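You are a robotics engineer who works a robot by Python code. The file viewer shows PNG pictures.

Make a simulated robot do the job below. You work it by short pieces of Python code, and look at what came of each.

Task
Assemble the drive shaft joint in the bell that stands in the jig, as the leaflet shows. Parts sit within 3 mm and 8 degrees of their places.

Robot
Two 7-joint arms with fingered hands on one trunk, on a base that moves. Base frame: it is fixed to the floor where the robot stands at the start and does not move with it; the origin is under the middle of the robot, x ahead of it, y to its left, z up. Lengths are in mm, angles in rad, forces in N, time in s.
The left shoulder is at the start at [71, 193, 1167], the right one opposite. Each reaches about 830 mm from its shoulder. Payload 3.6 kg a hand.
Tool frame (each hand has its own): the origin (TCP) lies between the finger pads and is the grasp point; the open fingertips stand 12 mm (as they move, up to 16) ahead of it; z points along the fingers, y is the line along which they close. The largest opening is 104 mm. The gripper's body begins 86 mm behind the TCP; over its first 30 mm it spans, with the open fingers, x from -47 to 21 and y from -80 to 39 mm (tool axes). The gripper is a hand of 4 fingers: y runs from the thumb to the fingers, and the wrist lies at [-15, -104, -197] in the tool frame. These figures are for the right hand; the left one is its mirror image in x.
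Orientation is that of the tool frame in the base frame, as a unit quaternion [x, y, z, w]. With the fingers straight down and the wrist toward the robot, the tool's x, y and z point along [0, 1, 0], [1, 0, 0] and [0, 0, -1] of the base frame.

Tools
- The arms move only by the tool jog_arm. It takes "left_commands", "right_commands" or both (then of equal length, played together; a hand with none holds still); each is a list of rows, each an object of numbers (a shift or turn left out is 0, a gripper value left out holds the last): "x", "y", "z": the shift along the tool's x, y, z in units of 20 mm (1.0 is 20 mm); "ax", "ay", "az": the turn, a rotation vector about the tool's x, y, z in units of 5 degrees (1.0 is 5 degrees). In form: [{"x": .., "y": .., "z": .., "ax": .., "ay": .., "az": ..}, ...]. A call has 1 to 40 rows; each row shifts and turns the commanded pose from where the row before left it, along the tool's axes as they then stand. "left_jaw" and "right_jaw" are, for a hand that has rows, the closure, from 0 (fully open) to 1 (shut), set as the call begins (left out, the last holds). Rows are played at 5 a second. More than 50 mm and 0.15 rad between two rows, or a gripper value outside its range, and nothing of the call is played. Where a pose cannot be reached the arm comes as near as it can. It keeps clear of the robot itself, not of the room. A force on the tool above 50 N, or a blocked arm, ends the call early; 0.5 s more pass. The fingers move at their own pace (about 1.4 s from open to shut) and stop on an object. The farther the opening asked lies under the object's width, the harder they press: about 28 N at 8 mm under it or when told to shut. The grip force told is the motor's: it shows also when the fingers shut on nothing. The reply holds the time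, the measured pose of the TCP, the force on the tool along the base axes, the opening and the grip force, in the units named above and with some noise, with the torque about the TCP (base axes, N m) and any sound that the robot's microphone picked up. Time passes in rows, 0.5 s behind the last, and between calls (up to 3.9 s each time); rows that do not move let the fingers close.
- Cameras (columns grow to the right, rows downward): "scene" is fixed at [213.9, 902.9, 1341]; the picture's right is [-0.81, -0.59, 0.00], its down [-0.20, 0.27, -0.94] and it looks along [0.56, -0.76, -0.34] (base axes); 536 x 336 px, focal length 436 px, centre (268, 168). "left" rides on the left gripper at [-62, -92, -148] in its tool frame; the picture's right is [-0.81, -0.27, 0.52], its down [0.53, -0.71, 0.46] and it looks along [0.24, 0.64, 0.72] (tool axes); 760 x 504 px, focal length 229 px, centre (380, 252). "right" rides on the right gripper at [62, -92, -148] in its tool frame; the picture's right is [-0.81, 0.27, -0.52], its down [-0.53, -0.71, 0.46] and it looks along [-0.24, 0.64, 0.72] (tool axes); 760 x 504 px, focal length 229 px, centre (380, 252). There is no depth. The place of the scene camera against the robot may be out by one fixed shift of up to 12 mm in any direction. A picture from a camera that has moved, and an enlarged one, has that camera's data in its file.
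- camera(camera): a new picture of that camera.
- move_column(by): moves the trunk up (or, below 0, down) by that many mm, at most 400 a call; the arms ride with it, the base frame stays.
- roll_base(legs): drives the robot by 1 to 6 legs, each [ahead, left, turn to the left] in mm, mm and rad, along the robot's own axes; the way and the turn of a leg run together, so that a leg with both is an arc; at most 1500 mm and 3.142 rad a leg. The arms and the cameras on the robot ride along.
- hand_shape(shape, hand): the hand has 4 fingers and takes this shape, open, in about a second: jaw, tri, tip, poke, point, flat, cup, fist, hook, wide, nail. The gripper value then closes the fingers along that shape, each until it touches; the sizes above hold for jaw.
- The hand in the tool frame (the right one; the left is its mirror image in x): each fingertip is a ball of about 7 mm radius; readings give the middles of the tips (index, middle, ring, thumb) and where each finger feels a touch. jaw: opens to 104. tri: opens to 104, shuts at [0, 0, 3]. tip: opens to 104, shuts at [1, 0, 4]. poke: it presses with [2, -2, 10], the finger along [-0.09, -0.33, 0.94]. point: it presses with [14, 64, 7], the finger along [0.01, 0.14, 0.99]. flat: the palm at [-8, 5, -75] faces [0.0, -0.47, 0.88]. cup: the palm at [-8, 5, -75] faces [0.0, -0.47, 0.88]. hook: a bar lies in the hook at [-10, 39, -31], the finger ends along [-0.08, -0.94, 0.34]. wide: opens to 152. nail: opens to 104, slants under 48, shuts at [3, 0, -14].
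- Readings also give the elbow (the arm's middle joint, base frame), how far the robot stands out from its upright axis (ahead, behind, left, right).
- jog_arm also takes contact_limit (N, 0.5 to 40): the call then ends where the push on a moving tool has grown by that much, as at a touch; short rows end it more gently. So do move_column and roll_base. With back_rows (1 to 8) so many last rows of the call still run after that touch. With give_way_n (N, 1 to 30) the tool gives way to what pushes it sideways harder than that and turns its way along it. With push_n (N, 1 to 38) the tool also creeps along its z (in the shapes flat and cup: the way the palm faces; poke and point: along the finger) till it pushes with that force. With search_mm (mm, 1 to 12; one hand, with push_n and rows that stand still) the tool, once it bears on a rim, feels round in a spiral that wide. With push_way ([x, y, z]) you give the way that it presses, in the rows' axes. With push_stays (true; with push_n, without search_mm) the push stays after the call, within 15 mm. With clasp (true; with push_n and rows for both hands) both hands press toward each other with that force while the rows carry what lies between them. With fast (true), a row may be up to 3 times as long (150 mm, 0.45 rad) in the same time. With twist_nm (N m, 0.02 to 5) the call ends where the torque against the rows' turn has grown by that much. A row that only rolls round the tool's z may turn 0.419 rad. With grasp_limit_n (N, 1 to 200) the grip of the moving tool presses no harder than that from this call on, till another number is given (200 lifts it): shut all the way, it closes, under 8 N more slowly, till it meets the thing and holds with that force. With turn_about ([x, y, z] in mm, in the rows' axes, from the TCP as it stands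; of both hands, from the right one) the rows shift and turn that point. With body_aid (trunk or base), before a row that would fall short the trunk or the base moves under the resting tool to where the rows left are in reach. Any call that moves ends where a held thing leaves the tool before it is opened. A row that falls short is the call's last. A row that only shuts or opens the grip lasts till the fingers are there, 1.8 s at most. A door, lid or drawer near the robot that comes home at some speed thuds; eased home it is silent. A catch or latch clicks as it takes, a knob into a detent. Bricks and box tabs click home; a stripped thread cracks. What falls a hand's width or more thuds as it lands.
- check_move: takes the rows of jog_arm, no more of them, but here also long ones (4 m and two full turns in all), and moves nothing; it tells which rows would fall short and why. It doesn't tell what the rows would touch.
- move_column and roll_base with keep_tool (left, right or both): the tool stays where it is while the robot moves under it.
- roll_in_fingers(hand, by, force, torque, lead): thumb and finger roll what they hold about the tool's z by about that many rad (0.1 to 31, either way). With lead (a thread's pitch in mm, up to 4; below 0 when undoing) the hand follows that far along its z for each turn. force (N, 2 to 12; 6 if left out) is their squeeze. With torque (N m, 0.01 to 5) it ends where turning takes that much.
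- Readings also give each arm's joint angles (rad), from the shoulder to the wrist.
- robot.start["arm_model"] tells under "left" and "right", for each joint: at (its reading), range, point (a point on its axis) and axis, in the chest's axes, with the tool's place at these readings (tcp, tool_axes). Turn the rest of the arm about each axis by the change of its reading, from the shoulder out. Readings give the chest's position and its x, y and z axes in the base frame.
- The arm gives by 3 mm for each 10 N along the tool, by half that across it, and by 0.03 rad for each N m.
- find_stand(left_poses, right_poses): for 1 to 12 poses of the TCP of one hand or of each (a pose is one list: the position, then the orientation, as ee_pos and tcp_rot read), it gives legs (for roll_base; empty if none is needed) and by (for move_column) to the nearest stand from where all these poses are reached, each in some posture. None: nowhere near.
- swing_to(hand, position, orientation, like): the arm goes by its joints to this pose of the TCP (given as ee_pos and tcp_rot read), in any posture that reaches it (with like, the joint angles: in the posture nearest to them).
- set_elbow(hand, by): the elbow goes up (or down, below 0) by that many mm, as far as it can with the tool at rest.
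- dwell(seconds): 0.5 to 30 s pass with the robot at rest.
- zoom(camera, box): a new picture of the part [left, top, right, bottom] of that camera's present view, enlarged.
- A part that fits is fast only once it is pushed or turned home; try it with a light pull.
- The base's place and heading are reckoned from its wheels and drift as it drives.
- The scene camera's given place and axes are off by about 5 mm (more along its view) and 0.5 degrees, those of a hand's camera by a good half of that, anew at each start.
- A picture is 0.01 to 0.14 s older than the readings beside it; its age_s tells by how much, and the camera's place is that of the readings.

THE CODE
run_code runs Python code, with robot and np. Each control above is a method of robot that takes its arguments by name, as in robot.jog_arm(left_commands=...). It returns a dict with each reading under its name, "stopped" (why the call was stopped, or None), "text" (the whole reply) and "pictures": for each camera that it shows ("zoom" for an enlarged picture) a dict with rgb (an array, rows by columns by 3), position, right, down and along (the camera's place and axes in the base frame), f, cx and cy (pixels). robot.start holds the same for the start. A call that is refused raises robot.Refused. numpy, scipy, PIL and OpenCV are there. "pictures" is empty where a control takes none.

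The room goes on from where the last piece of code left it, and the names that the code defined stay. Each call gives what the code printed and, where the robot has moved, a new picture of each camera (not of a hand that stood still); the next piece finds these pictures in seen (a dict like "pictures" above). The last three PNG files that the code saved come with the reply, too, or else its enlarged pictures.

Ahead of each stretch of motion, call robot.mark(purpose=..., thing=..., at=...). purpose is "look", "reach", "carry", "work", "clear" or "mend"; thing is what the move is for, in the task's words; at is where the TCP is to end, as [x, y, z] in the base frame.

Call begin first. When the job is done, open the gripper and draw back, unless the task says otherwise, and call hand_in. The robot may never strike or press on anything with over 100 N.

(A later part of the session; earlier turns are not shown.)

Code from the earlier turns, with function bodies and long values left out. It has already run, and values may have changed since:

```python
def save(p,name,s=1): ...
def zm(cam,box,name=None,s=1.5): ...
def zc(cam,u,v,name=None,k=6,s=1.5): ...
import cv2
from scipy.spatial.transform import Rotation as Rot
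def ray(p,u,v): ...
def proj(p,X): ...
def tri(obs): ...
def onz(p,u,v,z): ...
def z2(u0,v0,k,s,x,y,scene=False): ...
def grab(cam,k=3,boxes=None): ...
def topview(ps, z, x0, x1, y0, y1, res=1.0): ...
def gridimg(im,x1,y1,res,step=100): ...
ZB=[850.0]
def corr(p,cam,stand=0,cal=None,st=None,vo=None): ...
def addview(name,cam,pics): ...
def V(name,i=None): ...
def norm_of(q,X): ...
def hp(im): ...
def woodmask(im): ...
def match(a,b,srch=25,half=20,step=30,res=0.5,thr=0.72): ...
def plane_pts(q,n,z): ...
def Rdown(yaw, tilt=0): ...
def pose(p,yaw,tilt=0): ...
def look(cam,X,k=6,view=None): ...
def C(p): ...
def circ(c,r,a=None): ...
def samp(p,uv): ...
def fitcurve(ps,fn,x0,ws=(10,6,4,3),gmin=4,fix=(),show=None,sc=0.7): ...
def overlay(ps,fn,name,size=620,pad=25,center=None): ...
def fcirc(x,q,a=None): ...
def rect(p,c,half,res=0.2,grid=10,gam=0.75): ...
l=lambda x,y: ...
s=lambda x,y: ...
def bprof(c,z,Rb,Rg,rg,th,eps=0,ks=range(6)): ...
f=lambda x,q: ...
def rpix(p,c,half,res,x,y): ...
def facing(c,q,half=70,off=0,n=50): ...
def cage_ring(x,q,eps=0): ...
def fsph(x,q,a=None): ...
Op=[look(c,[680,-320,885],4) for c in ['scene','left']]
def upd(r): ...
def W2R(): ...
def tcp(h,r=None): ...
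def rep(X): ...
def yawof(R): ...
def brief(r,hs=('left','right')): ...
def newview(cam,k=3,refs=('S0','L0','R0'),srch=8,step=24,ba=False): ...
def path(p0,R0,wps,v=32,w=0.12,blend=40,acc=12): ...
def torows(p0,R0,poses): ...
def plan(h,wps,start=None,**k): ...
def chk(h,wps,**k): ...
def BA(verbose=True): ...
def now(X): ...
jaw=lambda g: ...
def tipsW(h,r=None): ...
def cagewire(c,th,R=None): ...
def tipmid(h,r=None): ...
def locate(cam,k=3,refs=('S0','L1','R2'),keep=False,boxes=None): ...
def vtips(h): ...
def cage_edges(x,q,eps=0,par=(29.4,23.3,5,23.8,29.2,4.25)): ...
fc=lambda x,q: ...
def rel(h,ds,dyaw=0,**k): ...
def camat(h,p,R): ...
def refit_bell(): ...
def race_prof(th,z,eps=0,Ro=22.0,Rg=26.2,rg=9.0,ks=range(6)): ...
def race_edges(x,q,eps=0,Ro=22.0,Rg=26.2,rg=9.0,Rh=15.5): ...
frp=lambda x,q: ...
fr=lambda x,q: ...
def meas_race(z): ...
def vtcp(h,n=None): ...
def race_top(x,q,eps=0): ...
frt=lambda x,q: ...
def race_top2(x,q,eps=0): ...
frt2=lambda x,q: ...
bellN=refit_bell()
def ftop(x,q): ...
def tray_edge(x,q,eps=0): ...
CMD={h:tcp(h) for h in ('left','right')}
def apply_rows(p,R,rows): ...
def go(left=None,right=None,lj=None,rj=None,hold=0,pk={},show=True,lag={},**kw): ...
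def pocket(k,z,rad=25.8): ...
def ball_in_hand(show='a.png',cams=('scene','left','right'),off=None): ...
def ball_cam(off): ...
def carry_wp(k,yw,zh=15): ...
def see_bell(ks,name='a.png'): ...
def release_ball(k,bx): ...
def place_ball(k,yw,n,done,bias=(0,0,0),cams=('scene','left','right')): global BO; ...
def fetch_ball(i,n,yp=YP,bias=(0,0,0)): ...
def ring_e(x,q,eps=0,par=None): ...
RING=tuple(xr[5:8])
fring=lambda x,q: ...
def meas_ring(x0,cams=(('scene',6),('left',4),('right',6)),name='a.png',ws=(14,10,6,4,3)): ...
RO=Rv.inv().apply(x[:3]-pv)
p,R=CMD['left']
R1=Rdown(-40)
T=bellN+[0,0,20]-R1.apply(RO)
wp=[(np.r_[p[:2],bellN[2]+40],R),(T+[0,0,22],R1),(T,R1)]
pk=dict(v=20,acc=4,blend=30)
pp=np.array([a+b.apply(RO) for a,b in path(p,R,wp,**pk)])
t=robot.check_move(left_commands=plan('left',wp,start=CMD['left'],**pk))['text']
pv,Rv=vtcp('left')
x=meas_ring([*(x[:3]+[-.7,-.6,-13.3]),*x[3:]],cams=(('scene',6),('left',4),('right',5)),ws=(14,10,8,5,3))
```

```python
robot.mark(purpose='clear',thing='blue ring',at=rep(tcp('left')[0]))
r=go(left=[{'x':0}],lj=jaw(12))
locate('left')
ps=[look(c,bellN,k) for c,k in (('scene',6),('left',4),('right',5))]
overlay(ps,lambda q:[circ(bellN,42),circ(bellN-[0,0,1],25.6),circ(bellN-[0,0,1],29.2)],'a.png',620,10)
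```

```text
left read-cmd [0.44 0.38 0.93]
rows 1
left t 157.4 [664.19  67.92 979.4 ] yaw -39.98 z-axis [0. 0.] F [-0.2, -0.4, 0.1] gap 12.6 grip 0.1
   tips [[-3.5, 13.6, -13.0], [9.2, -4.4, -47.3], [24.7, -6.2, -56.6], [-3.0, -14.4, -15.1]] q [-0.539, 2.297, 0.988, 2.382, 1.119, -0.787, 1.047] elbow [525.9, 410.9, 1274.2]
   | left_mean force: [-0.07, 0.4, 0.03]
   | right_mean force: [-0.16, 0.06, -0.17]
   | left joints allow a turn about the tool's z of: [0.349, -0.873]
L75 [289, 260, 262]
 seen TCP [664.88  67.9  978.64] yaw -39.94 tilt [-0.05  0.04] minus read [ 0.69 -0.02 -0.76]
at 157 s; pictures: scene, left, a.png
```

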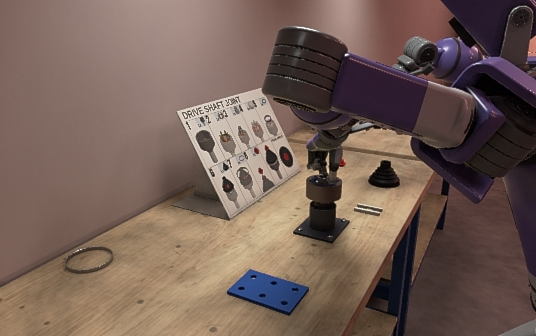

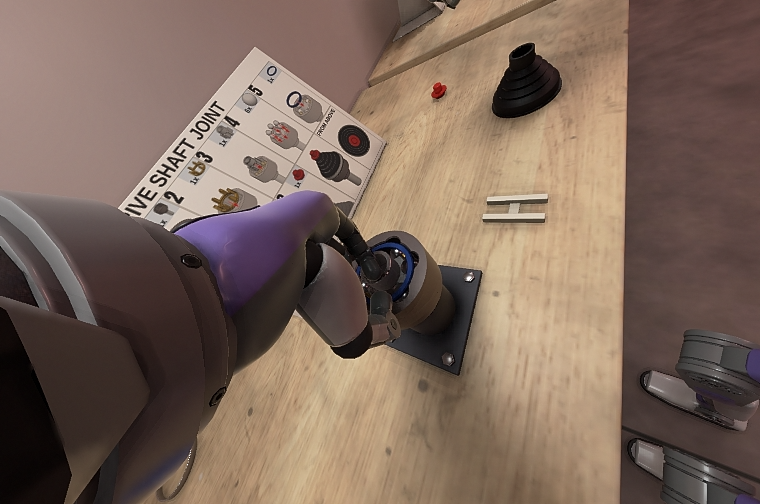

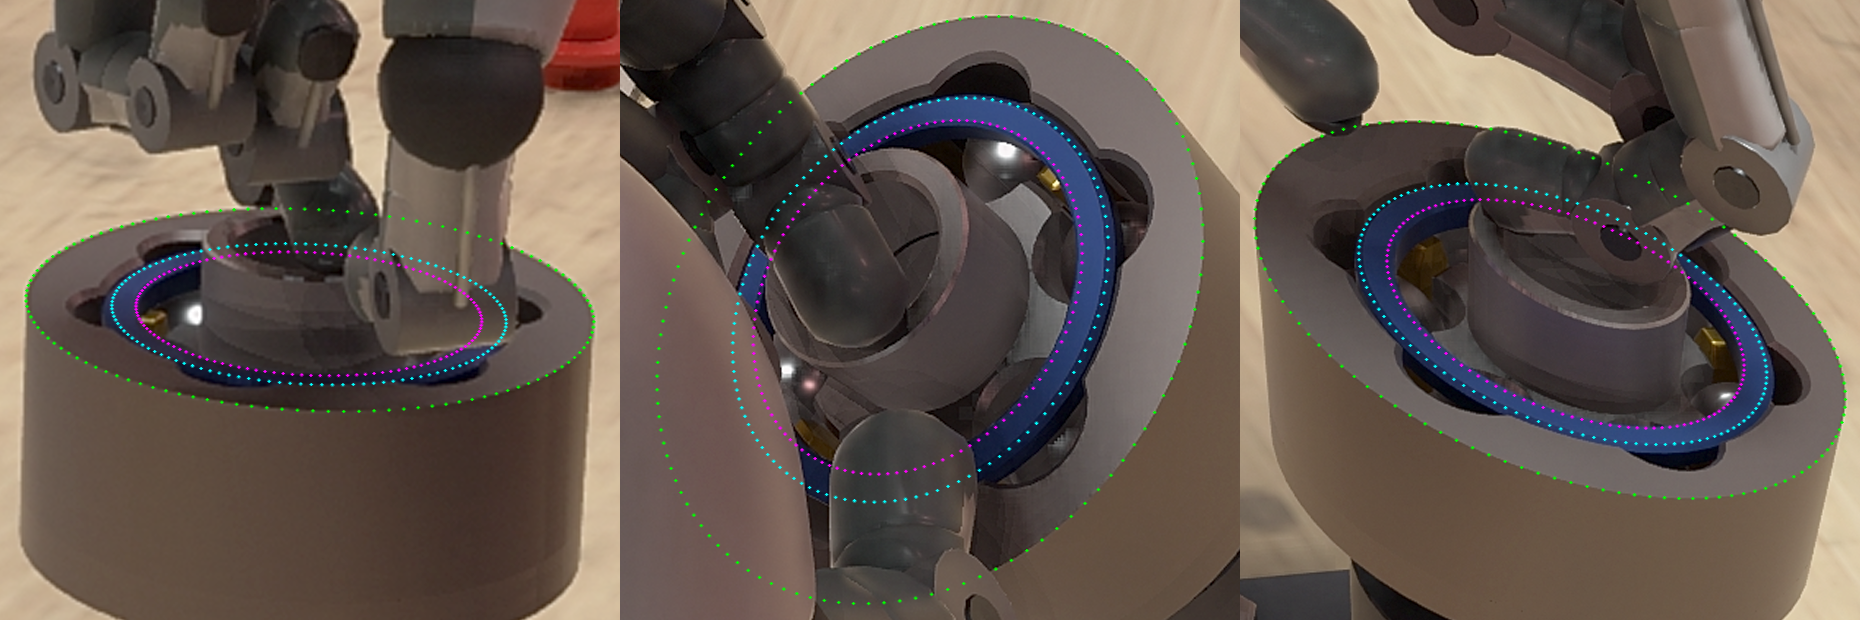

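```python
xr2,e,n=fitcurve(ps,fring,[*(bellN-[0,0,5.3]),0,0],ws=(4,3,2),gmin=10);print('ring in bell',xr2[:3]-bellN,xr2[3:],e)
bo=now([677.45,-330.8,850.34]);print(bo)
locate('right')
Oq=[look('right',bo+[0,0,30],3.5),look('left',bo+[0,0,30],5)]
bt,e,n=fitcurve(Op+Oq,lambda x,q:fcirc(x,q,facing(x,q,80,180)),[*(bo+[0,0,67.7]),15.9],ws=(4,3,2));print(bt,e,n)
bb,e,n=fitcurve(Op+Oq,lambda x,q:fcirc(x,q,facing(x,q,85)),[*bo,48.3],ws=(5,4,3,2));print(bb,e,n)
# profile of the boot from the scene camera: radius of the silhouette at each height
p=zm('scene',[0,0,536,336]) if False else Op[0]
q=C(p);d=bo-q['position'];t=np.array([-d[1],d[0],0]);t/=np.linalg.norm(t)
rr=np.arange(-55,55,0.1);zz=np.arange(80,-25,-0.1);Xw=bo+rr[None,:,None]*t+zz[:,None,None]*np.array([0,0,1.])
im=cv2.remap(p['rgb'],*(proj(q,Xw)-.5).astype(np.float32).transpose(2,0,1),cv2.INTER_CUBIC);im=(255*(im/255.)**.5).astype(np.uint8)
for z in range(0,80,10): cv2.line(im,(0,int((80-z)*10)),(1100,int((80-z)*10)),(0,255,0),1)
for r_ in range(-50,51,10): cv2.line(im,(int((r_+55)*10),0),(int((r_+55)*10),1050),(0,255,0),1)
save(im,'a.png');overlay(Oq,lambda q:[circ(bt,bt[3]),circ(bb,bb[3])],'b.png',700)
```

```text
ring in bell [ 0.26 -0.12 -5.16] [-0.15  0.19] 0.44
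[ 677.54 -333.39  848.56]
R76 [328, 264, 346]
 seen TCP [ 674.28 -225.53 1051.59] yaw 34.95 tilt [ 0.2  -0.03] minus read [-1.51 -0.47 -1.11]
[ 677.57 -333.35  916.58   15.99] 0.04 193
[ 677.6  -333.35  848.7    48.48] 0.02 200
at 157 s; pictures: a.png, b.png
```

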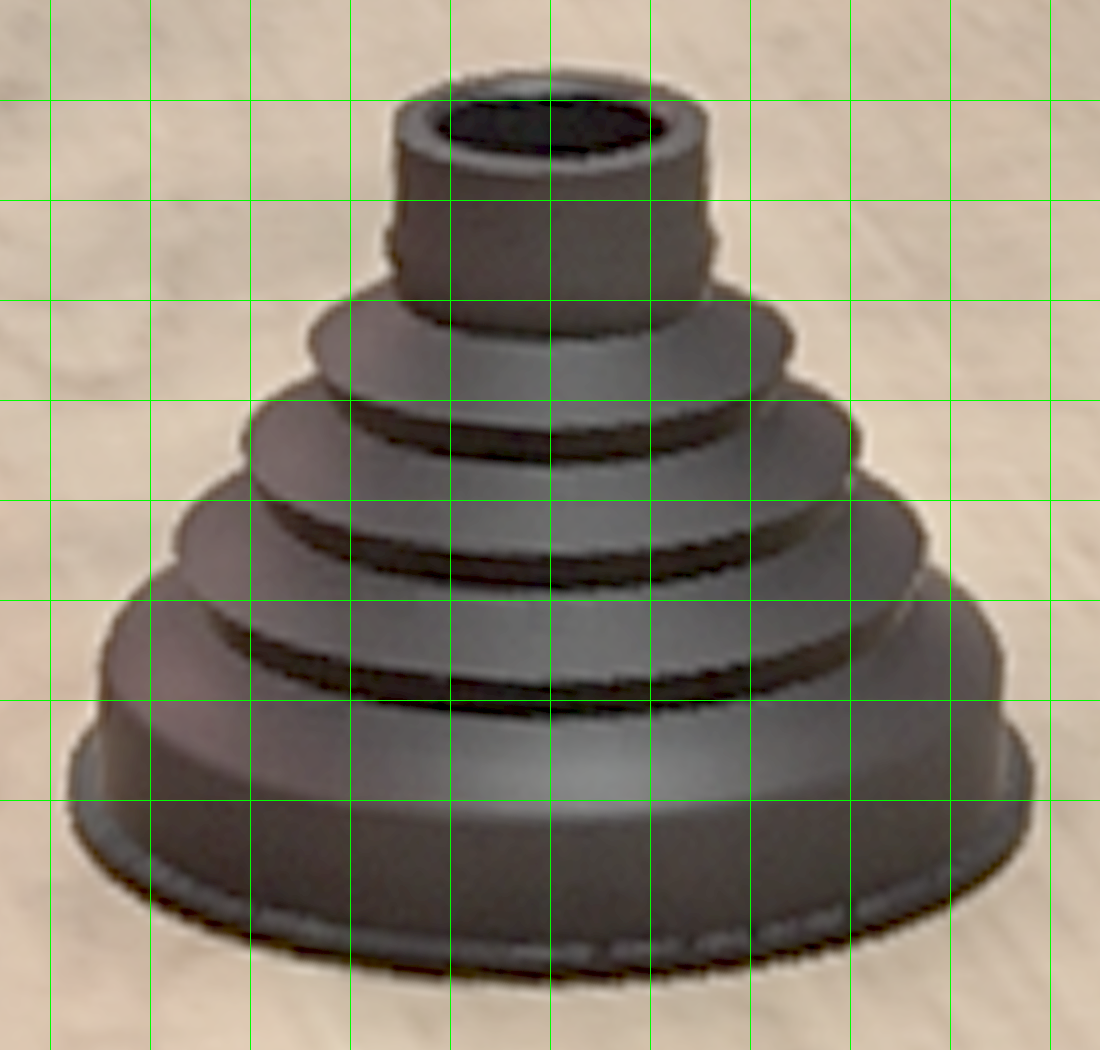

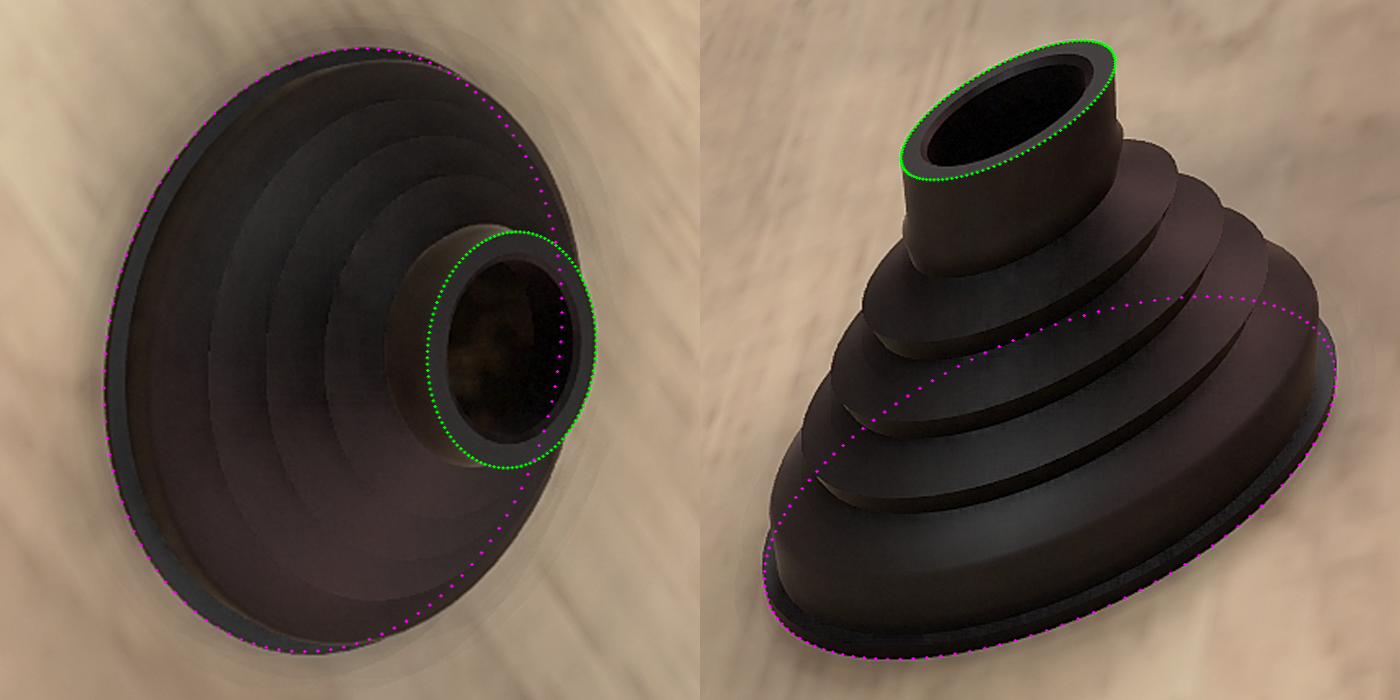

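```python
bo=np.array([677.6,-333.35,ZB[0]]);Rg=Rdown(15);TB=bo+[0,0,64.5]-Rg.apply([0,-0.5,0])
p,R=CMD['left'];bias=np.array([-1,-1,0])
wl=[(p+[0,0,45],R),([690,310,1030],Rdown(-30))];wr=[(TB-bias+[0,0,60],Rg),(TB-bias+[0,0,2],Rg)];pk=dict(v=28,acc=8,blend=28)
print(robot.check_move(right_commands=plan('right',wr,start=CMD['right'],**pk))['text'][:60])
robot.mark(purpose='reach',thing='boot',at=rep(TB))
r=go(left=wl,right=wr,rj=jaw(50),pk=pk)
locate('right',refs=('S0','R4','R2'));pv,Rv=vtcp('right');d=TB-pv;print('correct',d)
```

```text
every row is in reach
right fingertips at the last pose, as 
left read-cmd [ 0.2  -0.73  0.8 ]
right read-cmd [-0.08  1.07  0.74]
rows 14
left t 160.6 [ 690.2   309.28 1030.8 ] yaw -30.14 z-axis [ 0.  -0.3] F [0.3, -0.4, 0.1] gap 12.7 grip 0.0
   tips [[-3.5, 13.6, -13.0], [9.3, -3.6, -47.5], [25.1, -6.7, -56.1], [-3.0, -14.4, -15.1]] q [-0.218, 1.585, 0.897, 2.115, 1.656, -1.08, 0.044] elbow [354.6, 501.8, 1178.7]
right t 160.6 [ 679.   -331.15  915.8 ] yaw 15.14 z-axis [ 0.  -0.2] F [1.0, 1.1, 0.5] gap 48.7 grip 0.1
   tips [[8.4, 32.2, 5.0], [-9.2, 32.1, 3.4], [-24.8, -7.5, -55.5], [0.4, -32.8, 3.9]] q [1.655, 1.634, -1.388, 2.21, -1.965, 0.777, -2.677] elbow [329.6, -506.9, 1172.6]
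   | left joints allow a turn about the tool's z of: [3.142, -2.967]
   | right joints allow a turn about the tool's z of: [5.934, -0.175]
R77 [108, 202, 168]
 seen TCP [ 678.13 -332.48  915.76] yaw 15.08 tilt [ 0.16 -0.04] minus read [-0.87 -1.33 -0.04]
correct [-0.05 -0.74 -2.71]
at 161 s; pictures: scene, right, left, 1089_zoom.png, 1090_zoom.png, 1091_zoom.png
```

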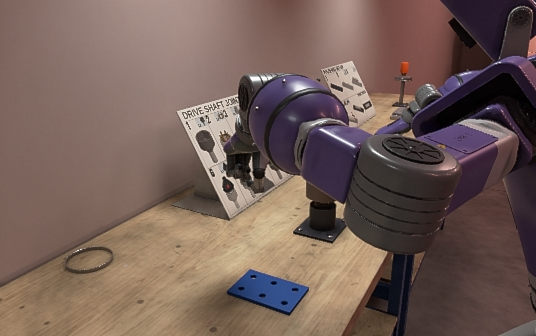

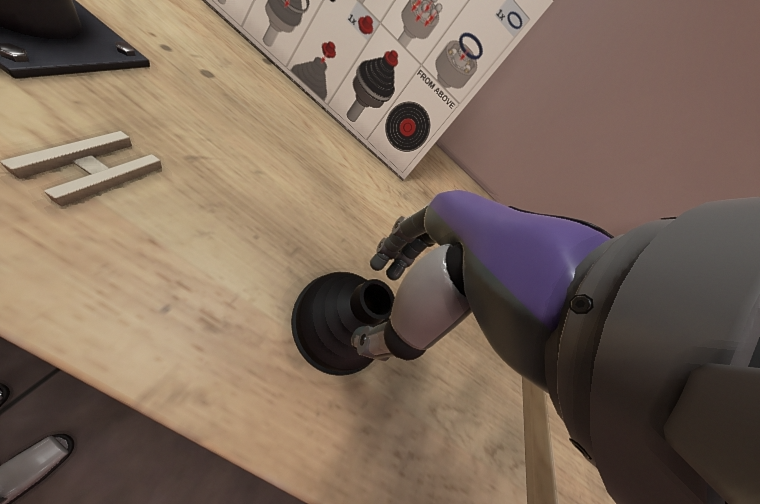

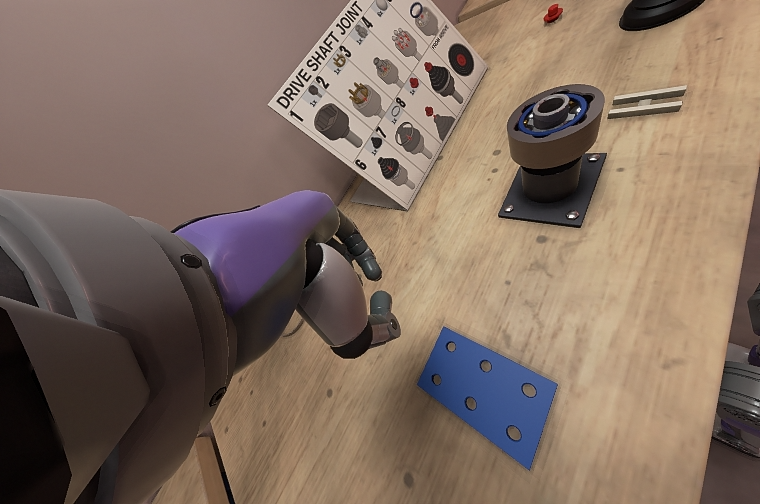

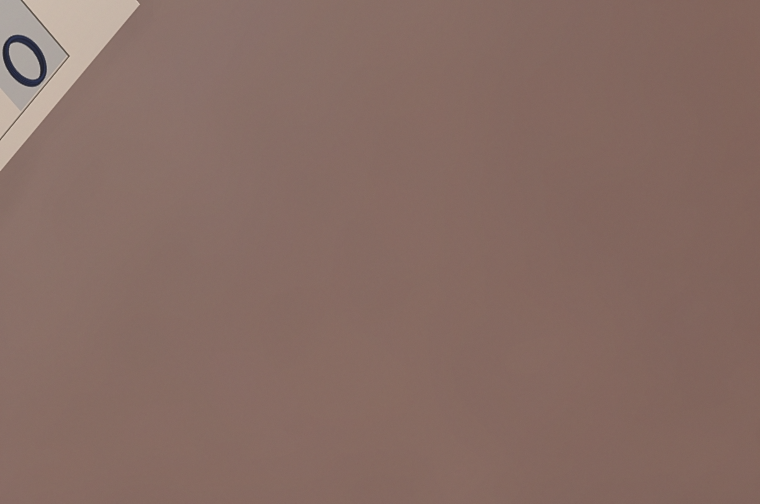

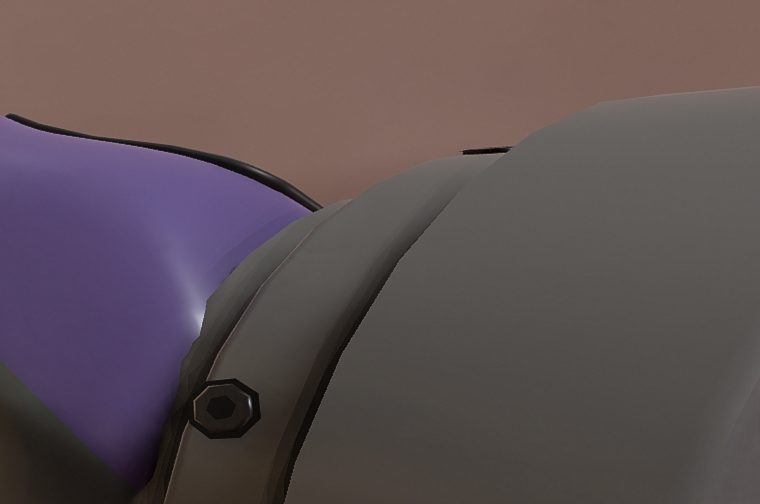

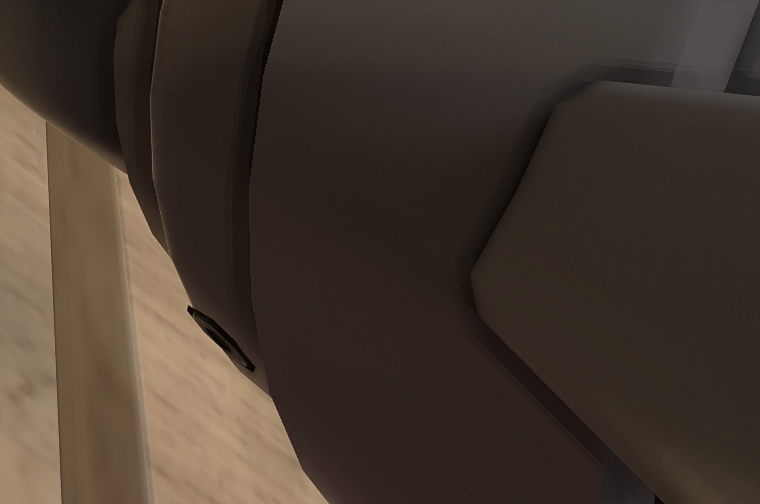

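```python
r=go(right=rel('right',[d+[0,0,0.5]]),rj=1,grasp_limit_n=14,hold=5)
locate('left')
pb=look('left',bellN,5.5)
overlay([pb],lambda q:[circ(bellN,42)[::4]],'a.png',900,5)
p,R=CMD['right'];R1=Rdown(20)
BOFF=np.array([0,-0.5,65]);T=bellN+[0,0,14]-R1.apply(BOFF)
wp=[(np.r_[p[:2],T[2]+12],R),(T+[0,0,14],R1),(T,R1)];pk=dict(v=26,acc=6,blend=35)
pp=np.array([a+b.apply(BOFF) for a,b in path(p,R,wp,**pk)]);print(np.c_[np.hypot(*(pp[:,:2]-bellN[:2]).T),pp[:,2]-bellN[2]].round(0).tolist())
print(robot.check_move(right_commands=plan('right',wp,start=CMD['right'],**pk))['text'][:200])
```

```text
right read-cmd [-0.11 -0.16  1.06]
rows 6
right t 162.3 [ 678.9  -332.85  914.1 ] yaw 15.14 z-axis [ 0.2 -0.1] F [-0.4, -0.8, 1.2] gap 27.3 grip 9.1
   tips [[9.1, 19.0, 3.8], [-9.7, 20.4, 4.4], [-24.8, -7.4, -60.0], [0.3, -21.8, 2.9]] q [1.651, 1.634, -1.389, 2.21, -1.972, 0.771, -2.674] elbow [329.7, -509.5, 1173.1]
   | left_mean force: [-0.17, 0.13, 0.1]
   | right_mean force: [-0.44, -0.06, 0.55]
   | right_touch: [[7.6, 15.1, 5.0], [-4.2, 17.6, 10.5], -, [-0.3, -16.6, 4.2]]
   | right joints allow a turn about the tool's z of: [5.934, -0.175]
L78 [400, 320, 284]
 seen TCP [ 691.03  310.23 1030.08] yaw -30.21 tilt [-0.02 -0.09] minus read [ 0.93  1.25 -0.72]
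[[382.0, -121.0], [382.0, -112.0], [382.0, -96.0], [382.0, -75.0], [382.0, -50.0], [382.0, -25.0], [381.0, -1.0], [373.0, 17.0], [357.0, 25.0], [333.0, 26.0], [308.0, 26.0], [283.0, 27.0], [258.0, 27.0], [233.0, 27.0], [209.0, 27.0], [184.0, 27.0], [159.0, 27.0], [134.0, 27.0], [109.0, 27.0], [84.0, 28.0], [59.0, 28.0], [34.0, 28.0], [15.0, 26.0], [3.0, 24.0], [0.0, 17.0], [0.0, 14.0]]
every row is in reach
right fingertips at the last pose, as now bent (base frame): [[699.0, 62.0, 1049.0], [706.0, 45.0, 1049.0], [686.0, 21.0, 1113.0], [663.0, 39.0, 1050.0]]
at 162 s; pictures: scene, right, a.png
```

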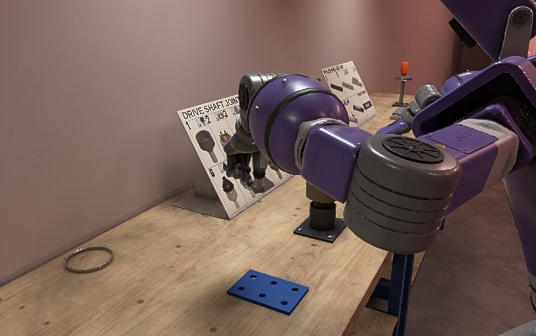

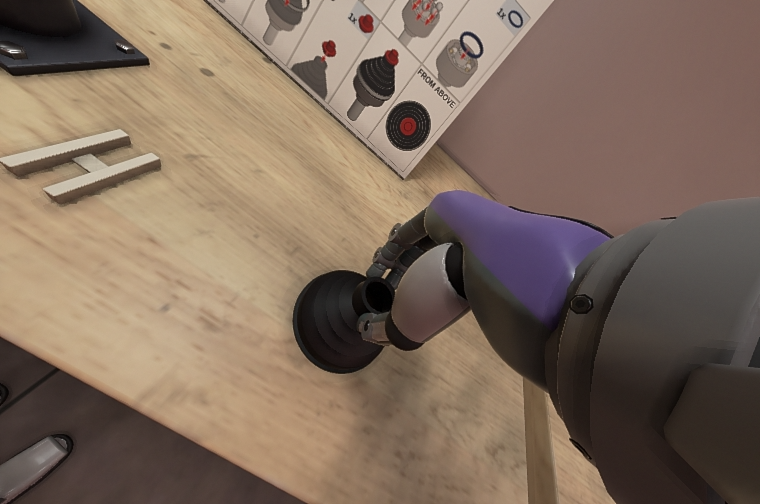

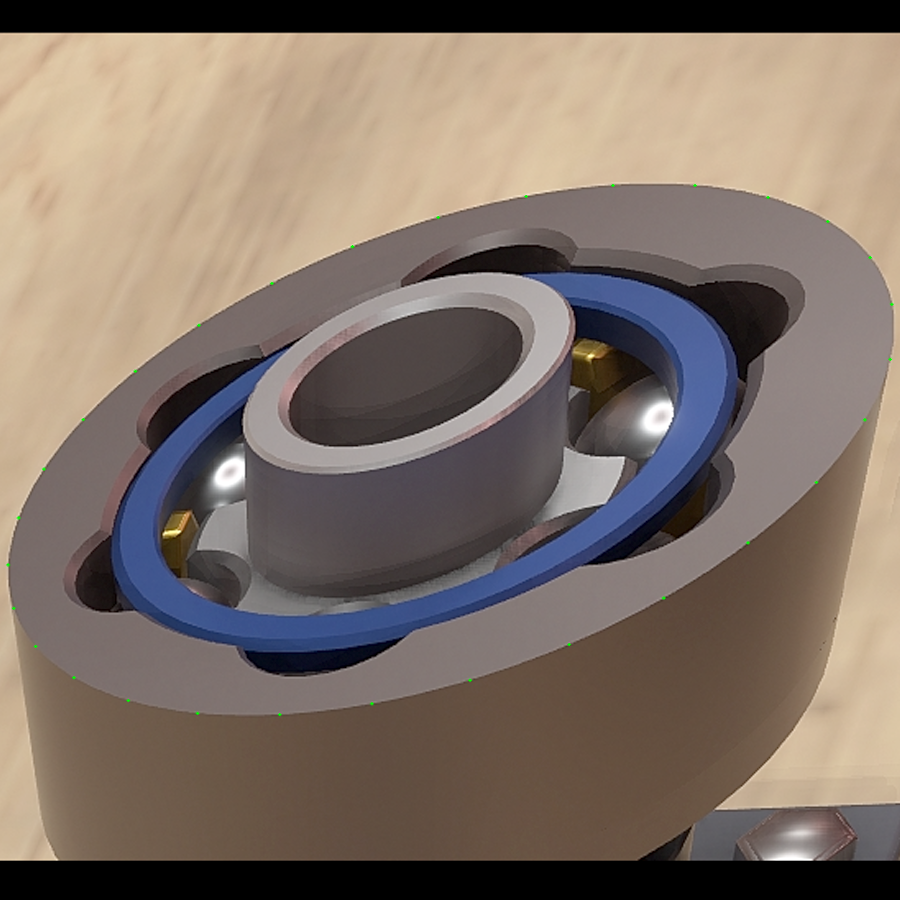

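```python
def ring_top(x,q,eps=0):
    c=np.array(x[:3]);R=Rot.from_rotvec(np.radians([x[3],x[4],0]));ql={'position':R.inv().apply(q['position']-c)};o=[0,0];h,Ro,Ri=RING
    P=[circ([0,0,h],Ro,facing(o,ql,100,180)+eps),circ([0,0,0],Ri,facing(o,ql,65,180)+eps),circ([0,0,h],Ri,facing(o,ql,75)+eps)]
    return R.apply(np.concatenate(P))+c
frg=lambda x,q:(ring_top(x,q),ring_top(x,q,.01))
psc=look('scene',bellN,6)
for pl in ([pb],[pb]+ps[1:]):
    x,e,n=fitcurve(pl,frg,xr2,ws=(6,4,3,2),gmin=10);print(x[:3]-bellN,x[3:],e,n)
overlay([pb],lambda q:[ring_top(xr2,q),circ(bellN,31.65)[::2]],'a.png',1000,20)
save(rect(pb,bellN,45,0.1,grid=0),'b.png')
```

```text
[-0.06  1.42 -4.21] [ 0.53 -0.  ] 0.26 108
[ 0.39  0.04 -5.32] [0.06 0.05] 0.41 281
at 162 s; pictures: a.png, b.png
```

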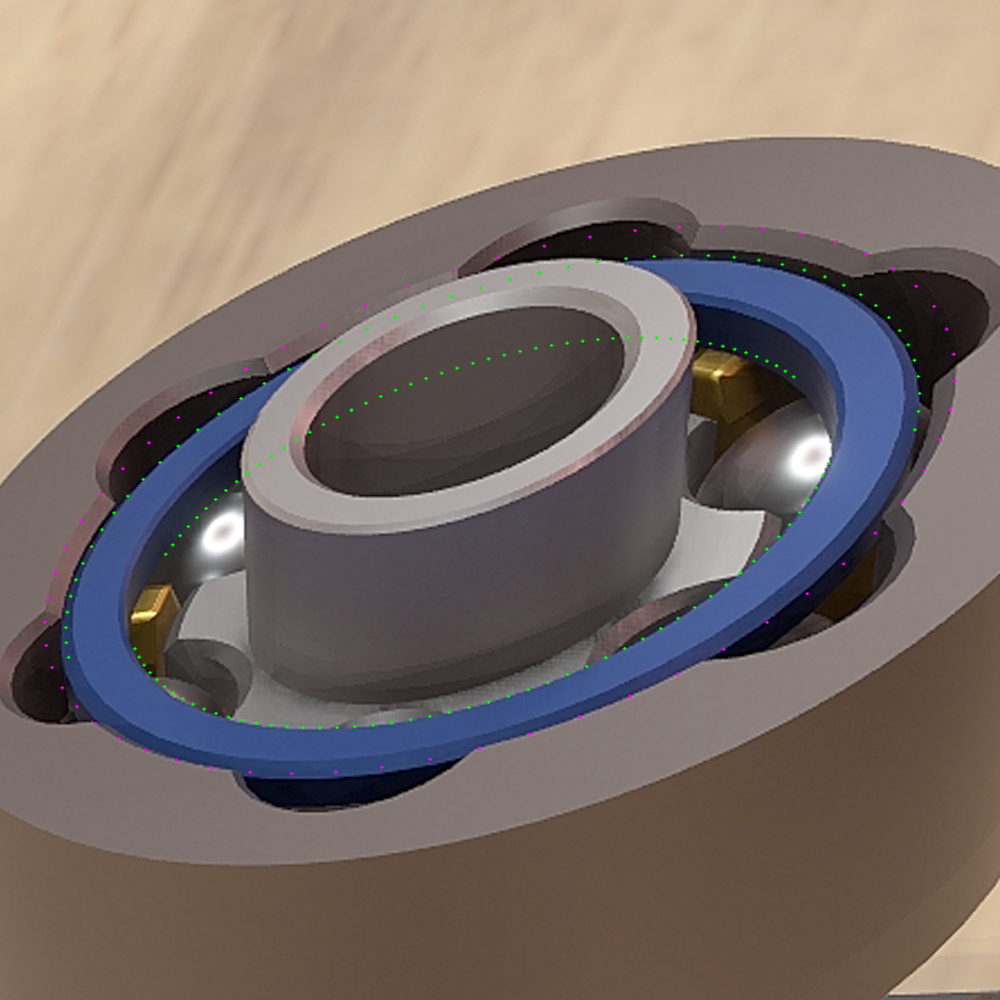

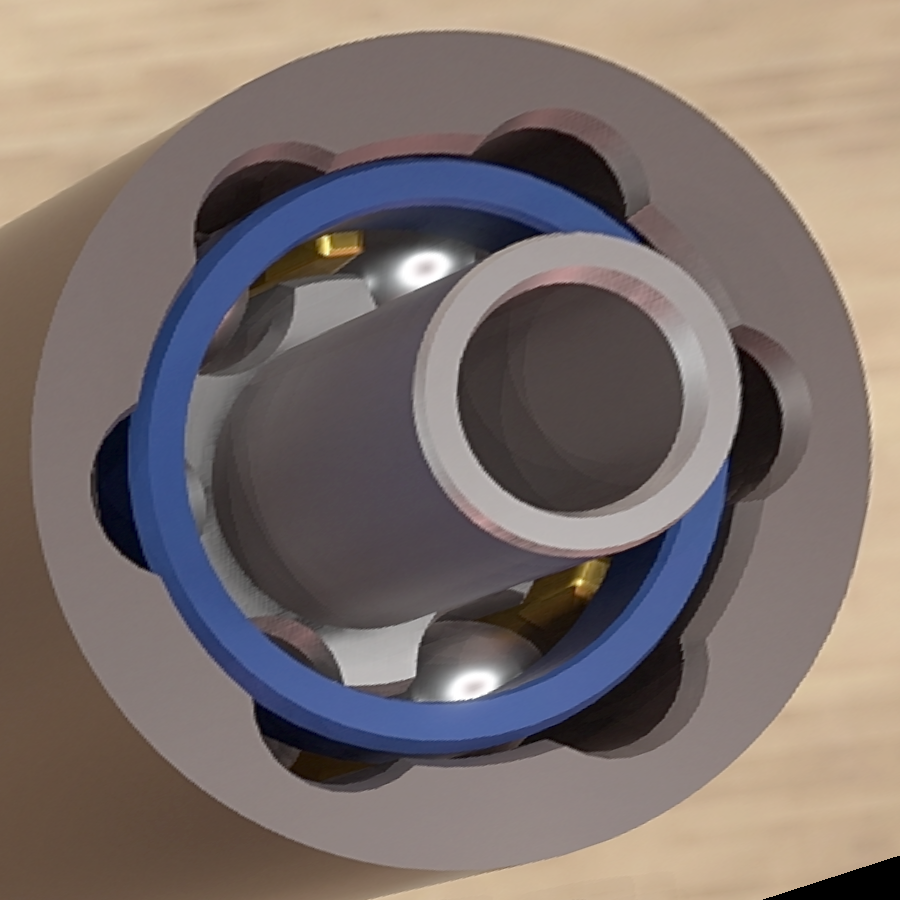

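```python
T=bellN+[0,0,7]-R1.apply(BOFF)
wp=[(np.r_[p[:2],T[2]+22],R),(T+[0,0,28],R1),(T,R1)];pk=dict(v=26,acc=6,blend=28)
robot.mark(purpose='carry',thing='boot',at=rep(T-[0,0,18]))
r=go(right=wp,pk=pk,hold=2)
locate('right');locate('left')
def boot_e(x,q,eps=0):
    c=np.array(x[:3]);R=Rot.from_rotvec(np.radians([x[3],x[4],0]));cam=R.inv().apply(q['position']-c);ql={'position':cam};o=[0,0]
    P=[circ([0,0,0.1],48.48,facing(o,ql,85,0,70)+eps),circ([0,0,68],16,facing(o,ql,80,180,40)+eps),circ([0,0,68],12.8,facing(o,ql,60,0,15)+eps)]
    return R.apply(np.concatenate(P))+c
fbo=lambda x,q:(boot_e(x,q),boot_e(x,q,.01))
def meas_boot(x0,ws=(10,7,5,3)):
    ps=[look(c,np.array(x0[:3])+[0,0,22],k) for c,k in (('left',3),('right',3.5))]
    x,e,n=fitcurve(ps,fbo,x0,ws=ws,gmin=4);print('boot',x[:3]-bellN,'tilt',x[3:],e,n)
    overlay(ps,lambda q:[fbo(x,q)[0],circ(bellN,42)[::2]],'a.png',850,20);return x
pv,Rv=vtcp('right');xb_=meas_boot([*(pv+Rv.apply(BOFF)),0,0])
```

```text
right read-cmd [1.22 0.68 2.38]
rows 28
right t 168.0 [ 682.93   49.56 1048.  ] yaw 19.81 z-axis [0.2 0.3] F [0.5, 1.0, -0.4] gap 25.6 grip 13.1
   tips [[9.1, 19.0, 3.8], [-8.4, 19.4, 3.6], [-24.9, -4.6, -65.6], [-0.6, -20.1, 2.8]] q [2.082, 0.379, -1.333, 2.149, -2.063, 1.644, -1.789] elbow [620.2, -283.7, 1182.0]
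   | left_mean force: [0.52, -0.28, 0.32]
   | right_mean force: [0.33, 0.21, -0.08]
   | right_touch: [[7.7, 14.8, 3.4], [-5.9, 16.0, 6.6], -, [0.1, -14.8, 3.4]]
   | right joints allow a turn about the tool's z of: [5.236, -0.873]
R79 [377, 353, 354]
 seen TCP [ 681.93   49.26 1046.22] yaw 19.77 tilt [0.25 0.31] minus read [-1.   -0.3  -1.78]
L80 [324, 235, 263]
 seen TCP [ 691.09  310.27 1030.08] yaw -30.20 tilt [-0.02 -0.1 ] minus read [ 0.99  1.29 -0.72]
boot [-1.42  5.42  6.72] tilt [4.64 3.99] 0.5 188
at 168 s; pictures: scene, right, a.png
```

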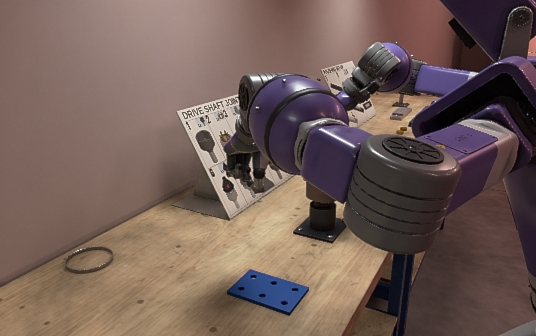

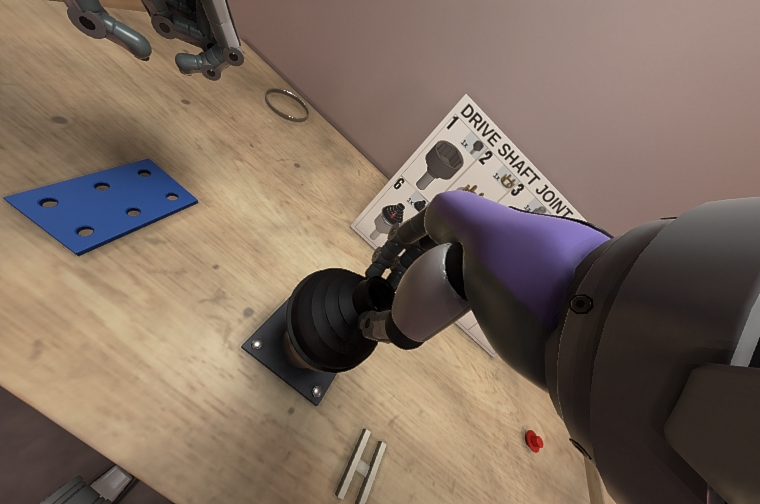

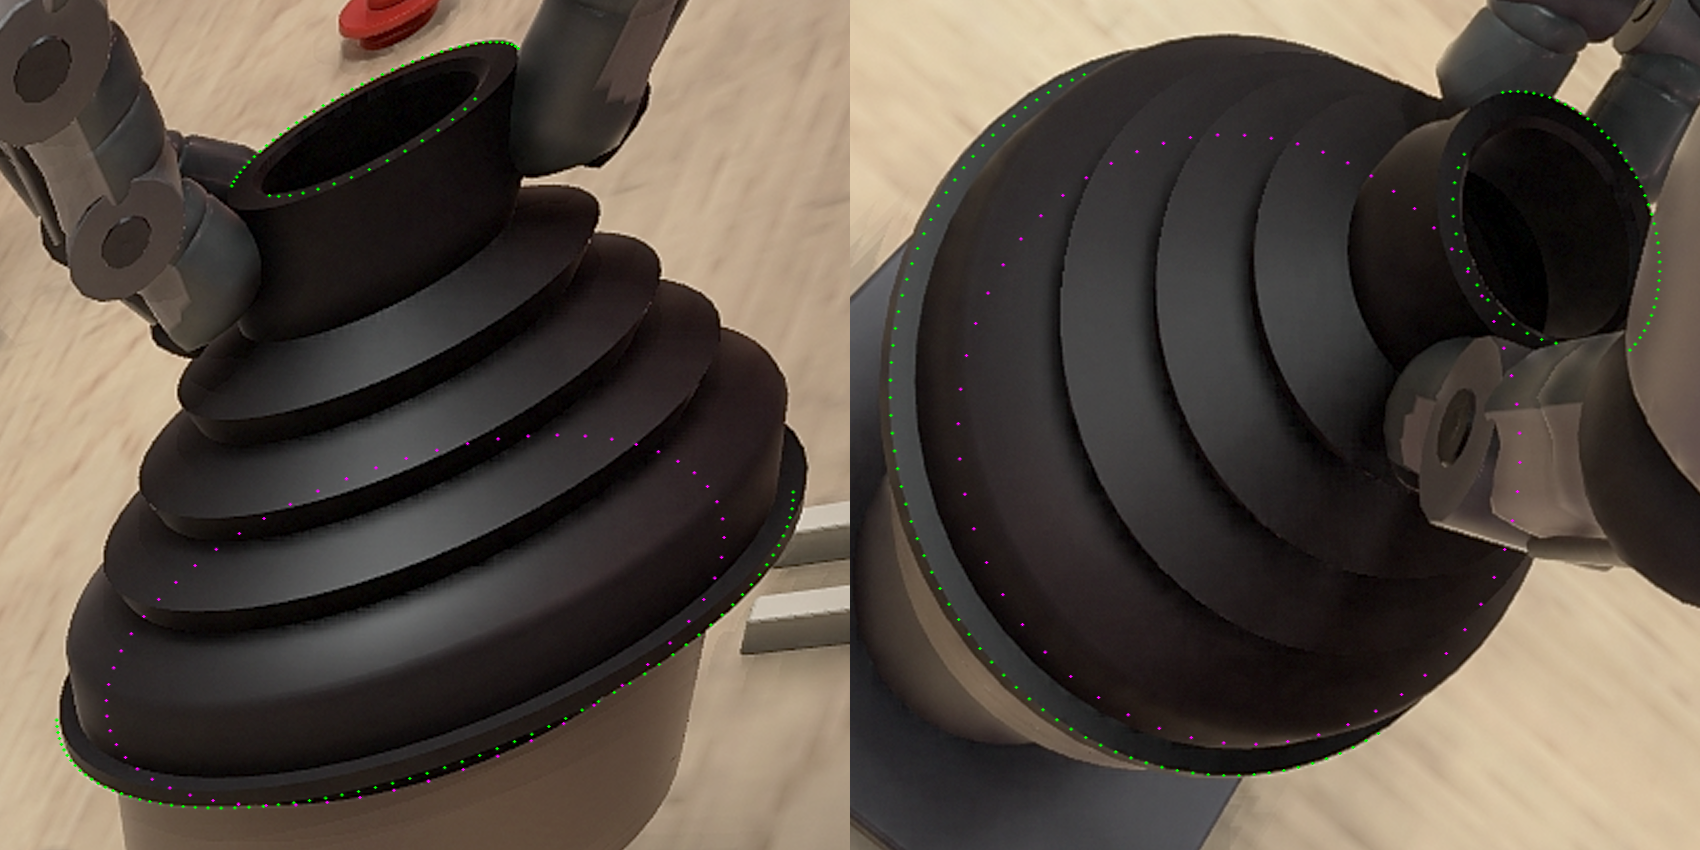

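```python
PL=[]
for z0,r0 in ((46,24.3),(36,30.8),(25.5,37.6)):
    x,e,n=fitcurve(Op+Oq,lambda x,q:fcirc([bo[0],bo[1],bo[2]+x[0],x[1]],q,facing(bo,q,95)),[z0,r0],ws=(3,2,2),gmin=3);print(x,e,n);PL.append(x)
def boot_e(x,q,eps=0):
    c=np.array(x[:3]);R=Rot.from_rotvec(np.radians([x[3],x[4],0]));cam=R.inv().apply(q['position']-c);ql={'position':cam};o=[0,0]
    P=[circ([0,0,0.1],48.48,facing(o,ql,70,0,60)+eps),circ([0,0,68],16,facing(o,ql,80,180,40)+eps)]
    P+=[circ([0,0,z],r_,facing(o,ql,85,0,40)+eps) for z,r_ in PL]
    return R.apply(np.concatenate(P))+c
best=None
pq=[look(c,xb_[:3]+[0,0,22],k) for c,k in (('left',3),('right',3.5))]
for tx in (2,4,6):
    for ty in (0,2,4):
        top=xb_[:3]+Rot.from_rotvec(np.radians([xb_[3],xb_[4],0])).apply([0,0,68]);c=top-Rot.from_rotvec(np.radians([tx,ty,0])).apply([0,0,68])
        x,e,n=fitcurve(pq,fbo,[*c,tx,ty],ws=(8,5,3,2),gmin=4);print(tx,ty,x[:3]-bellN,x[3:],e,n)
        if best is None or n/(e+.3)>best[0]:best=(n/(e+.3),x)
xb_=best[1];overlay(pq,lambda q:[fbo(xb_,q)[0]],'a.png',850,40)
```

```text
[46.01 24.67] 0.22 175
[36.   31.28] 0.25 175
[26.01 37.91] 0.25 181
2 0 [-2.8   6.6   7.09] [5.96 5.55] 0.01 387
2 2 [-2.81  6.6   7.1 ] [5.95 5.55] 0.21 385
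2 4 [-2.82  6.59  7.1 ] [5.95 5.56] 0.02 386
4 0 [-2.8   6.6   7.09] [5.96 5.55] 0.07 387
4 2 [-2.8   6.61  7.09] [5.97 5.54] 0.01 387
4 4 [-2.81  6.59  7.09] [5.95 5.55] 0.02 386
6 0 [-2.8   6.6   7.09] [5.96 5.55] 0.08 387
6 2 [-2.8   6.61  7.09] [5.97 5.55] 0.03 387
6 4 [-2.81  6.59  7.09] [5.95 5.55] 0.01 385
at 168 s; pictures: a.png
```

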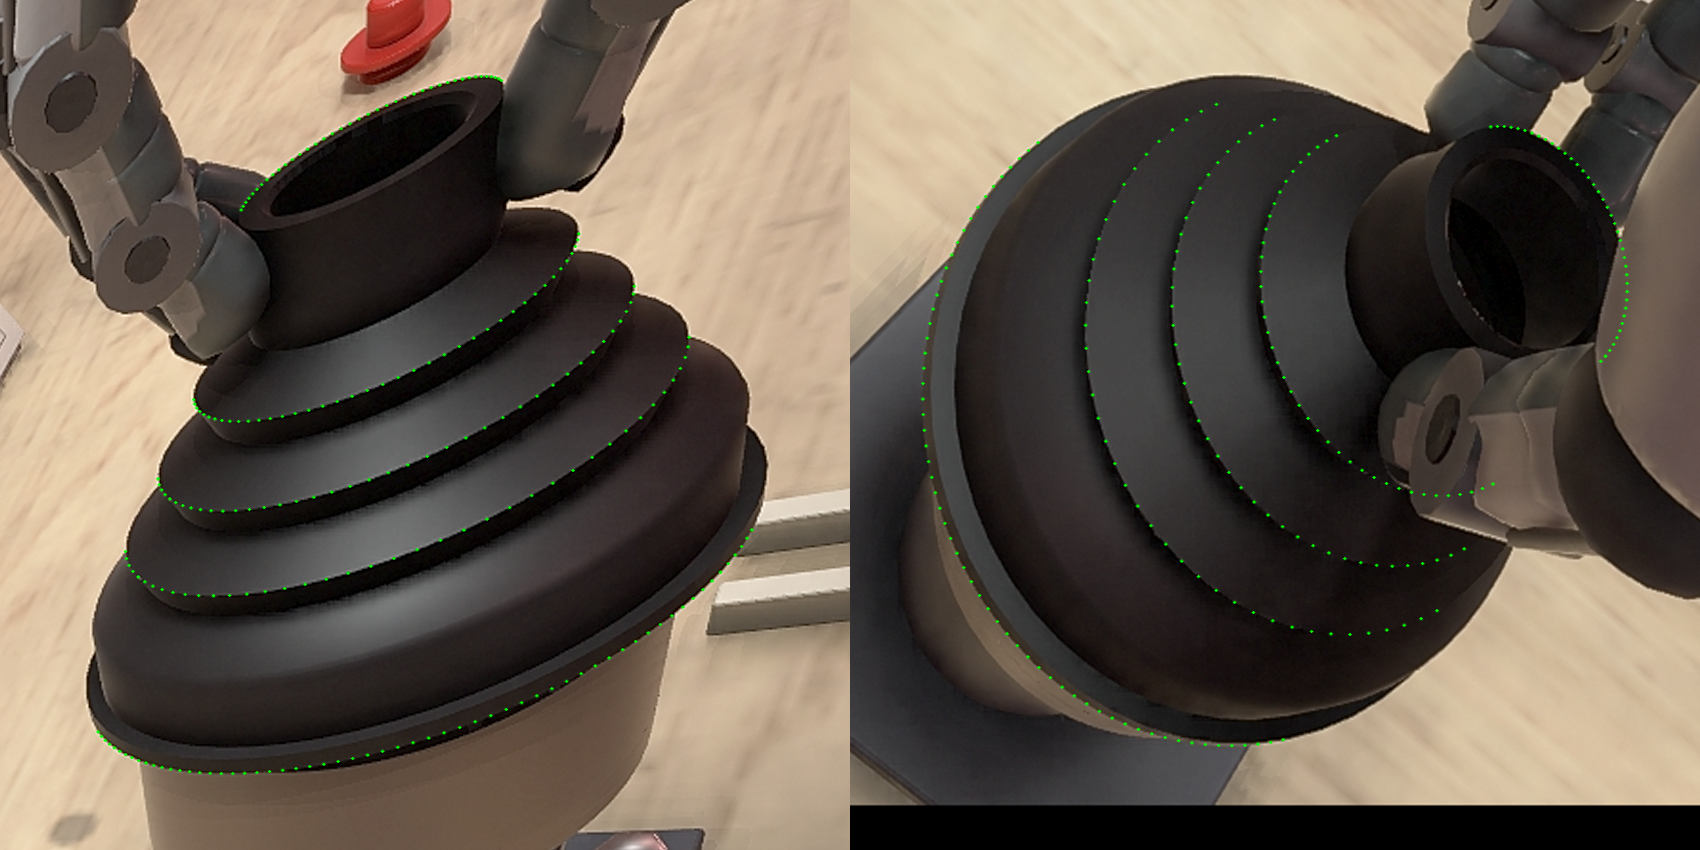

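```python
def fixpose(h,x,tgt):
    """rows that take a held part from pose x (centre, tilt deg) to level at tgt"""
    pv,Rv=vtcp(h);Rf=Rot.from_rotvec(np.radians([x[3],x[4],0])).inv()
    p,R=tcp(h);dp=np.array(tgt)+Rf.apply(pv-x[:3])-pv
    return p+dp,Rf*R
pn,Rn=fixpose('right',xb_,bellN+[0,0,4.5])
rows=plan('right',[(pn,Rn)],v=10,w=0.05,acc=5)
t=robot.check_move(right_commands=rows+rel('right',[[0,0,-1]]))['text'];print(t[:100])
r=go(right=rows,hold=1)
locate('right');xb_=meas_boot([*(bellN+[0,0,4.5]),0,0])
```

```text
every row is in reach
right fingertips at the last pose, as now bent (base frame): [[696.0, 62.0, 10
right read-cmd [-0.41 -0.03 -0.44]
rows 6
right t 169.5 [ 678.03   49.25 1043.5 ] yaw 20.08 z-axis [ 5.5 -6.1] F [0.1, 0.1, -0.3] gap 25.5 grip 14.2
   tips [[7.7, 19.1, 4.0], [-7.3, 19.1, 4.5], [-24.9, -4.6, -65.6], [-1.0, -21.1, 3.2]] q [2.135, 0.305, -1.401, 2.169, -2.121, 1.738, -1.761] elbow [627.1, -264.3, 1197.6]
   | right_touch: [[6.5, 15.0, 4.1], [-5.3, 15.8, 7.0], -, [0.3, -16.5, 3.4]]
   | right joints allow a turn about the tool's z of: [5.236, -0.873]
R81 [434, 367, 352]
 seen TCP [ 677.56   49.55 1043.7 ] yaw 20.04 tilt [ 5.49 -6.07] minus read [-0.47  0.3   0.2 ]
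boot [-2.23  1.24  4.23] tilt [1.11 1.01] 0.23 360
at 170 s; pictures: scene, right, a.png
```

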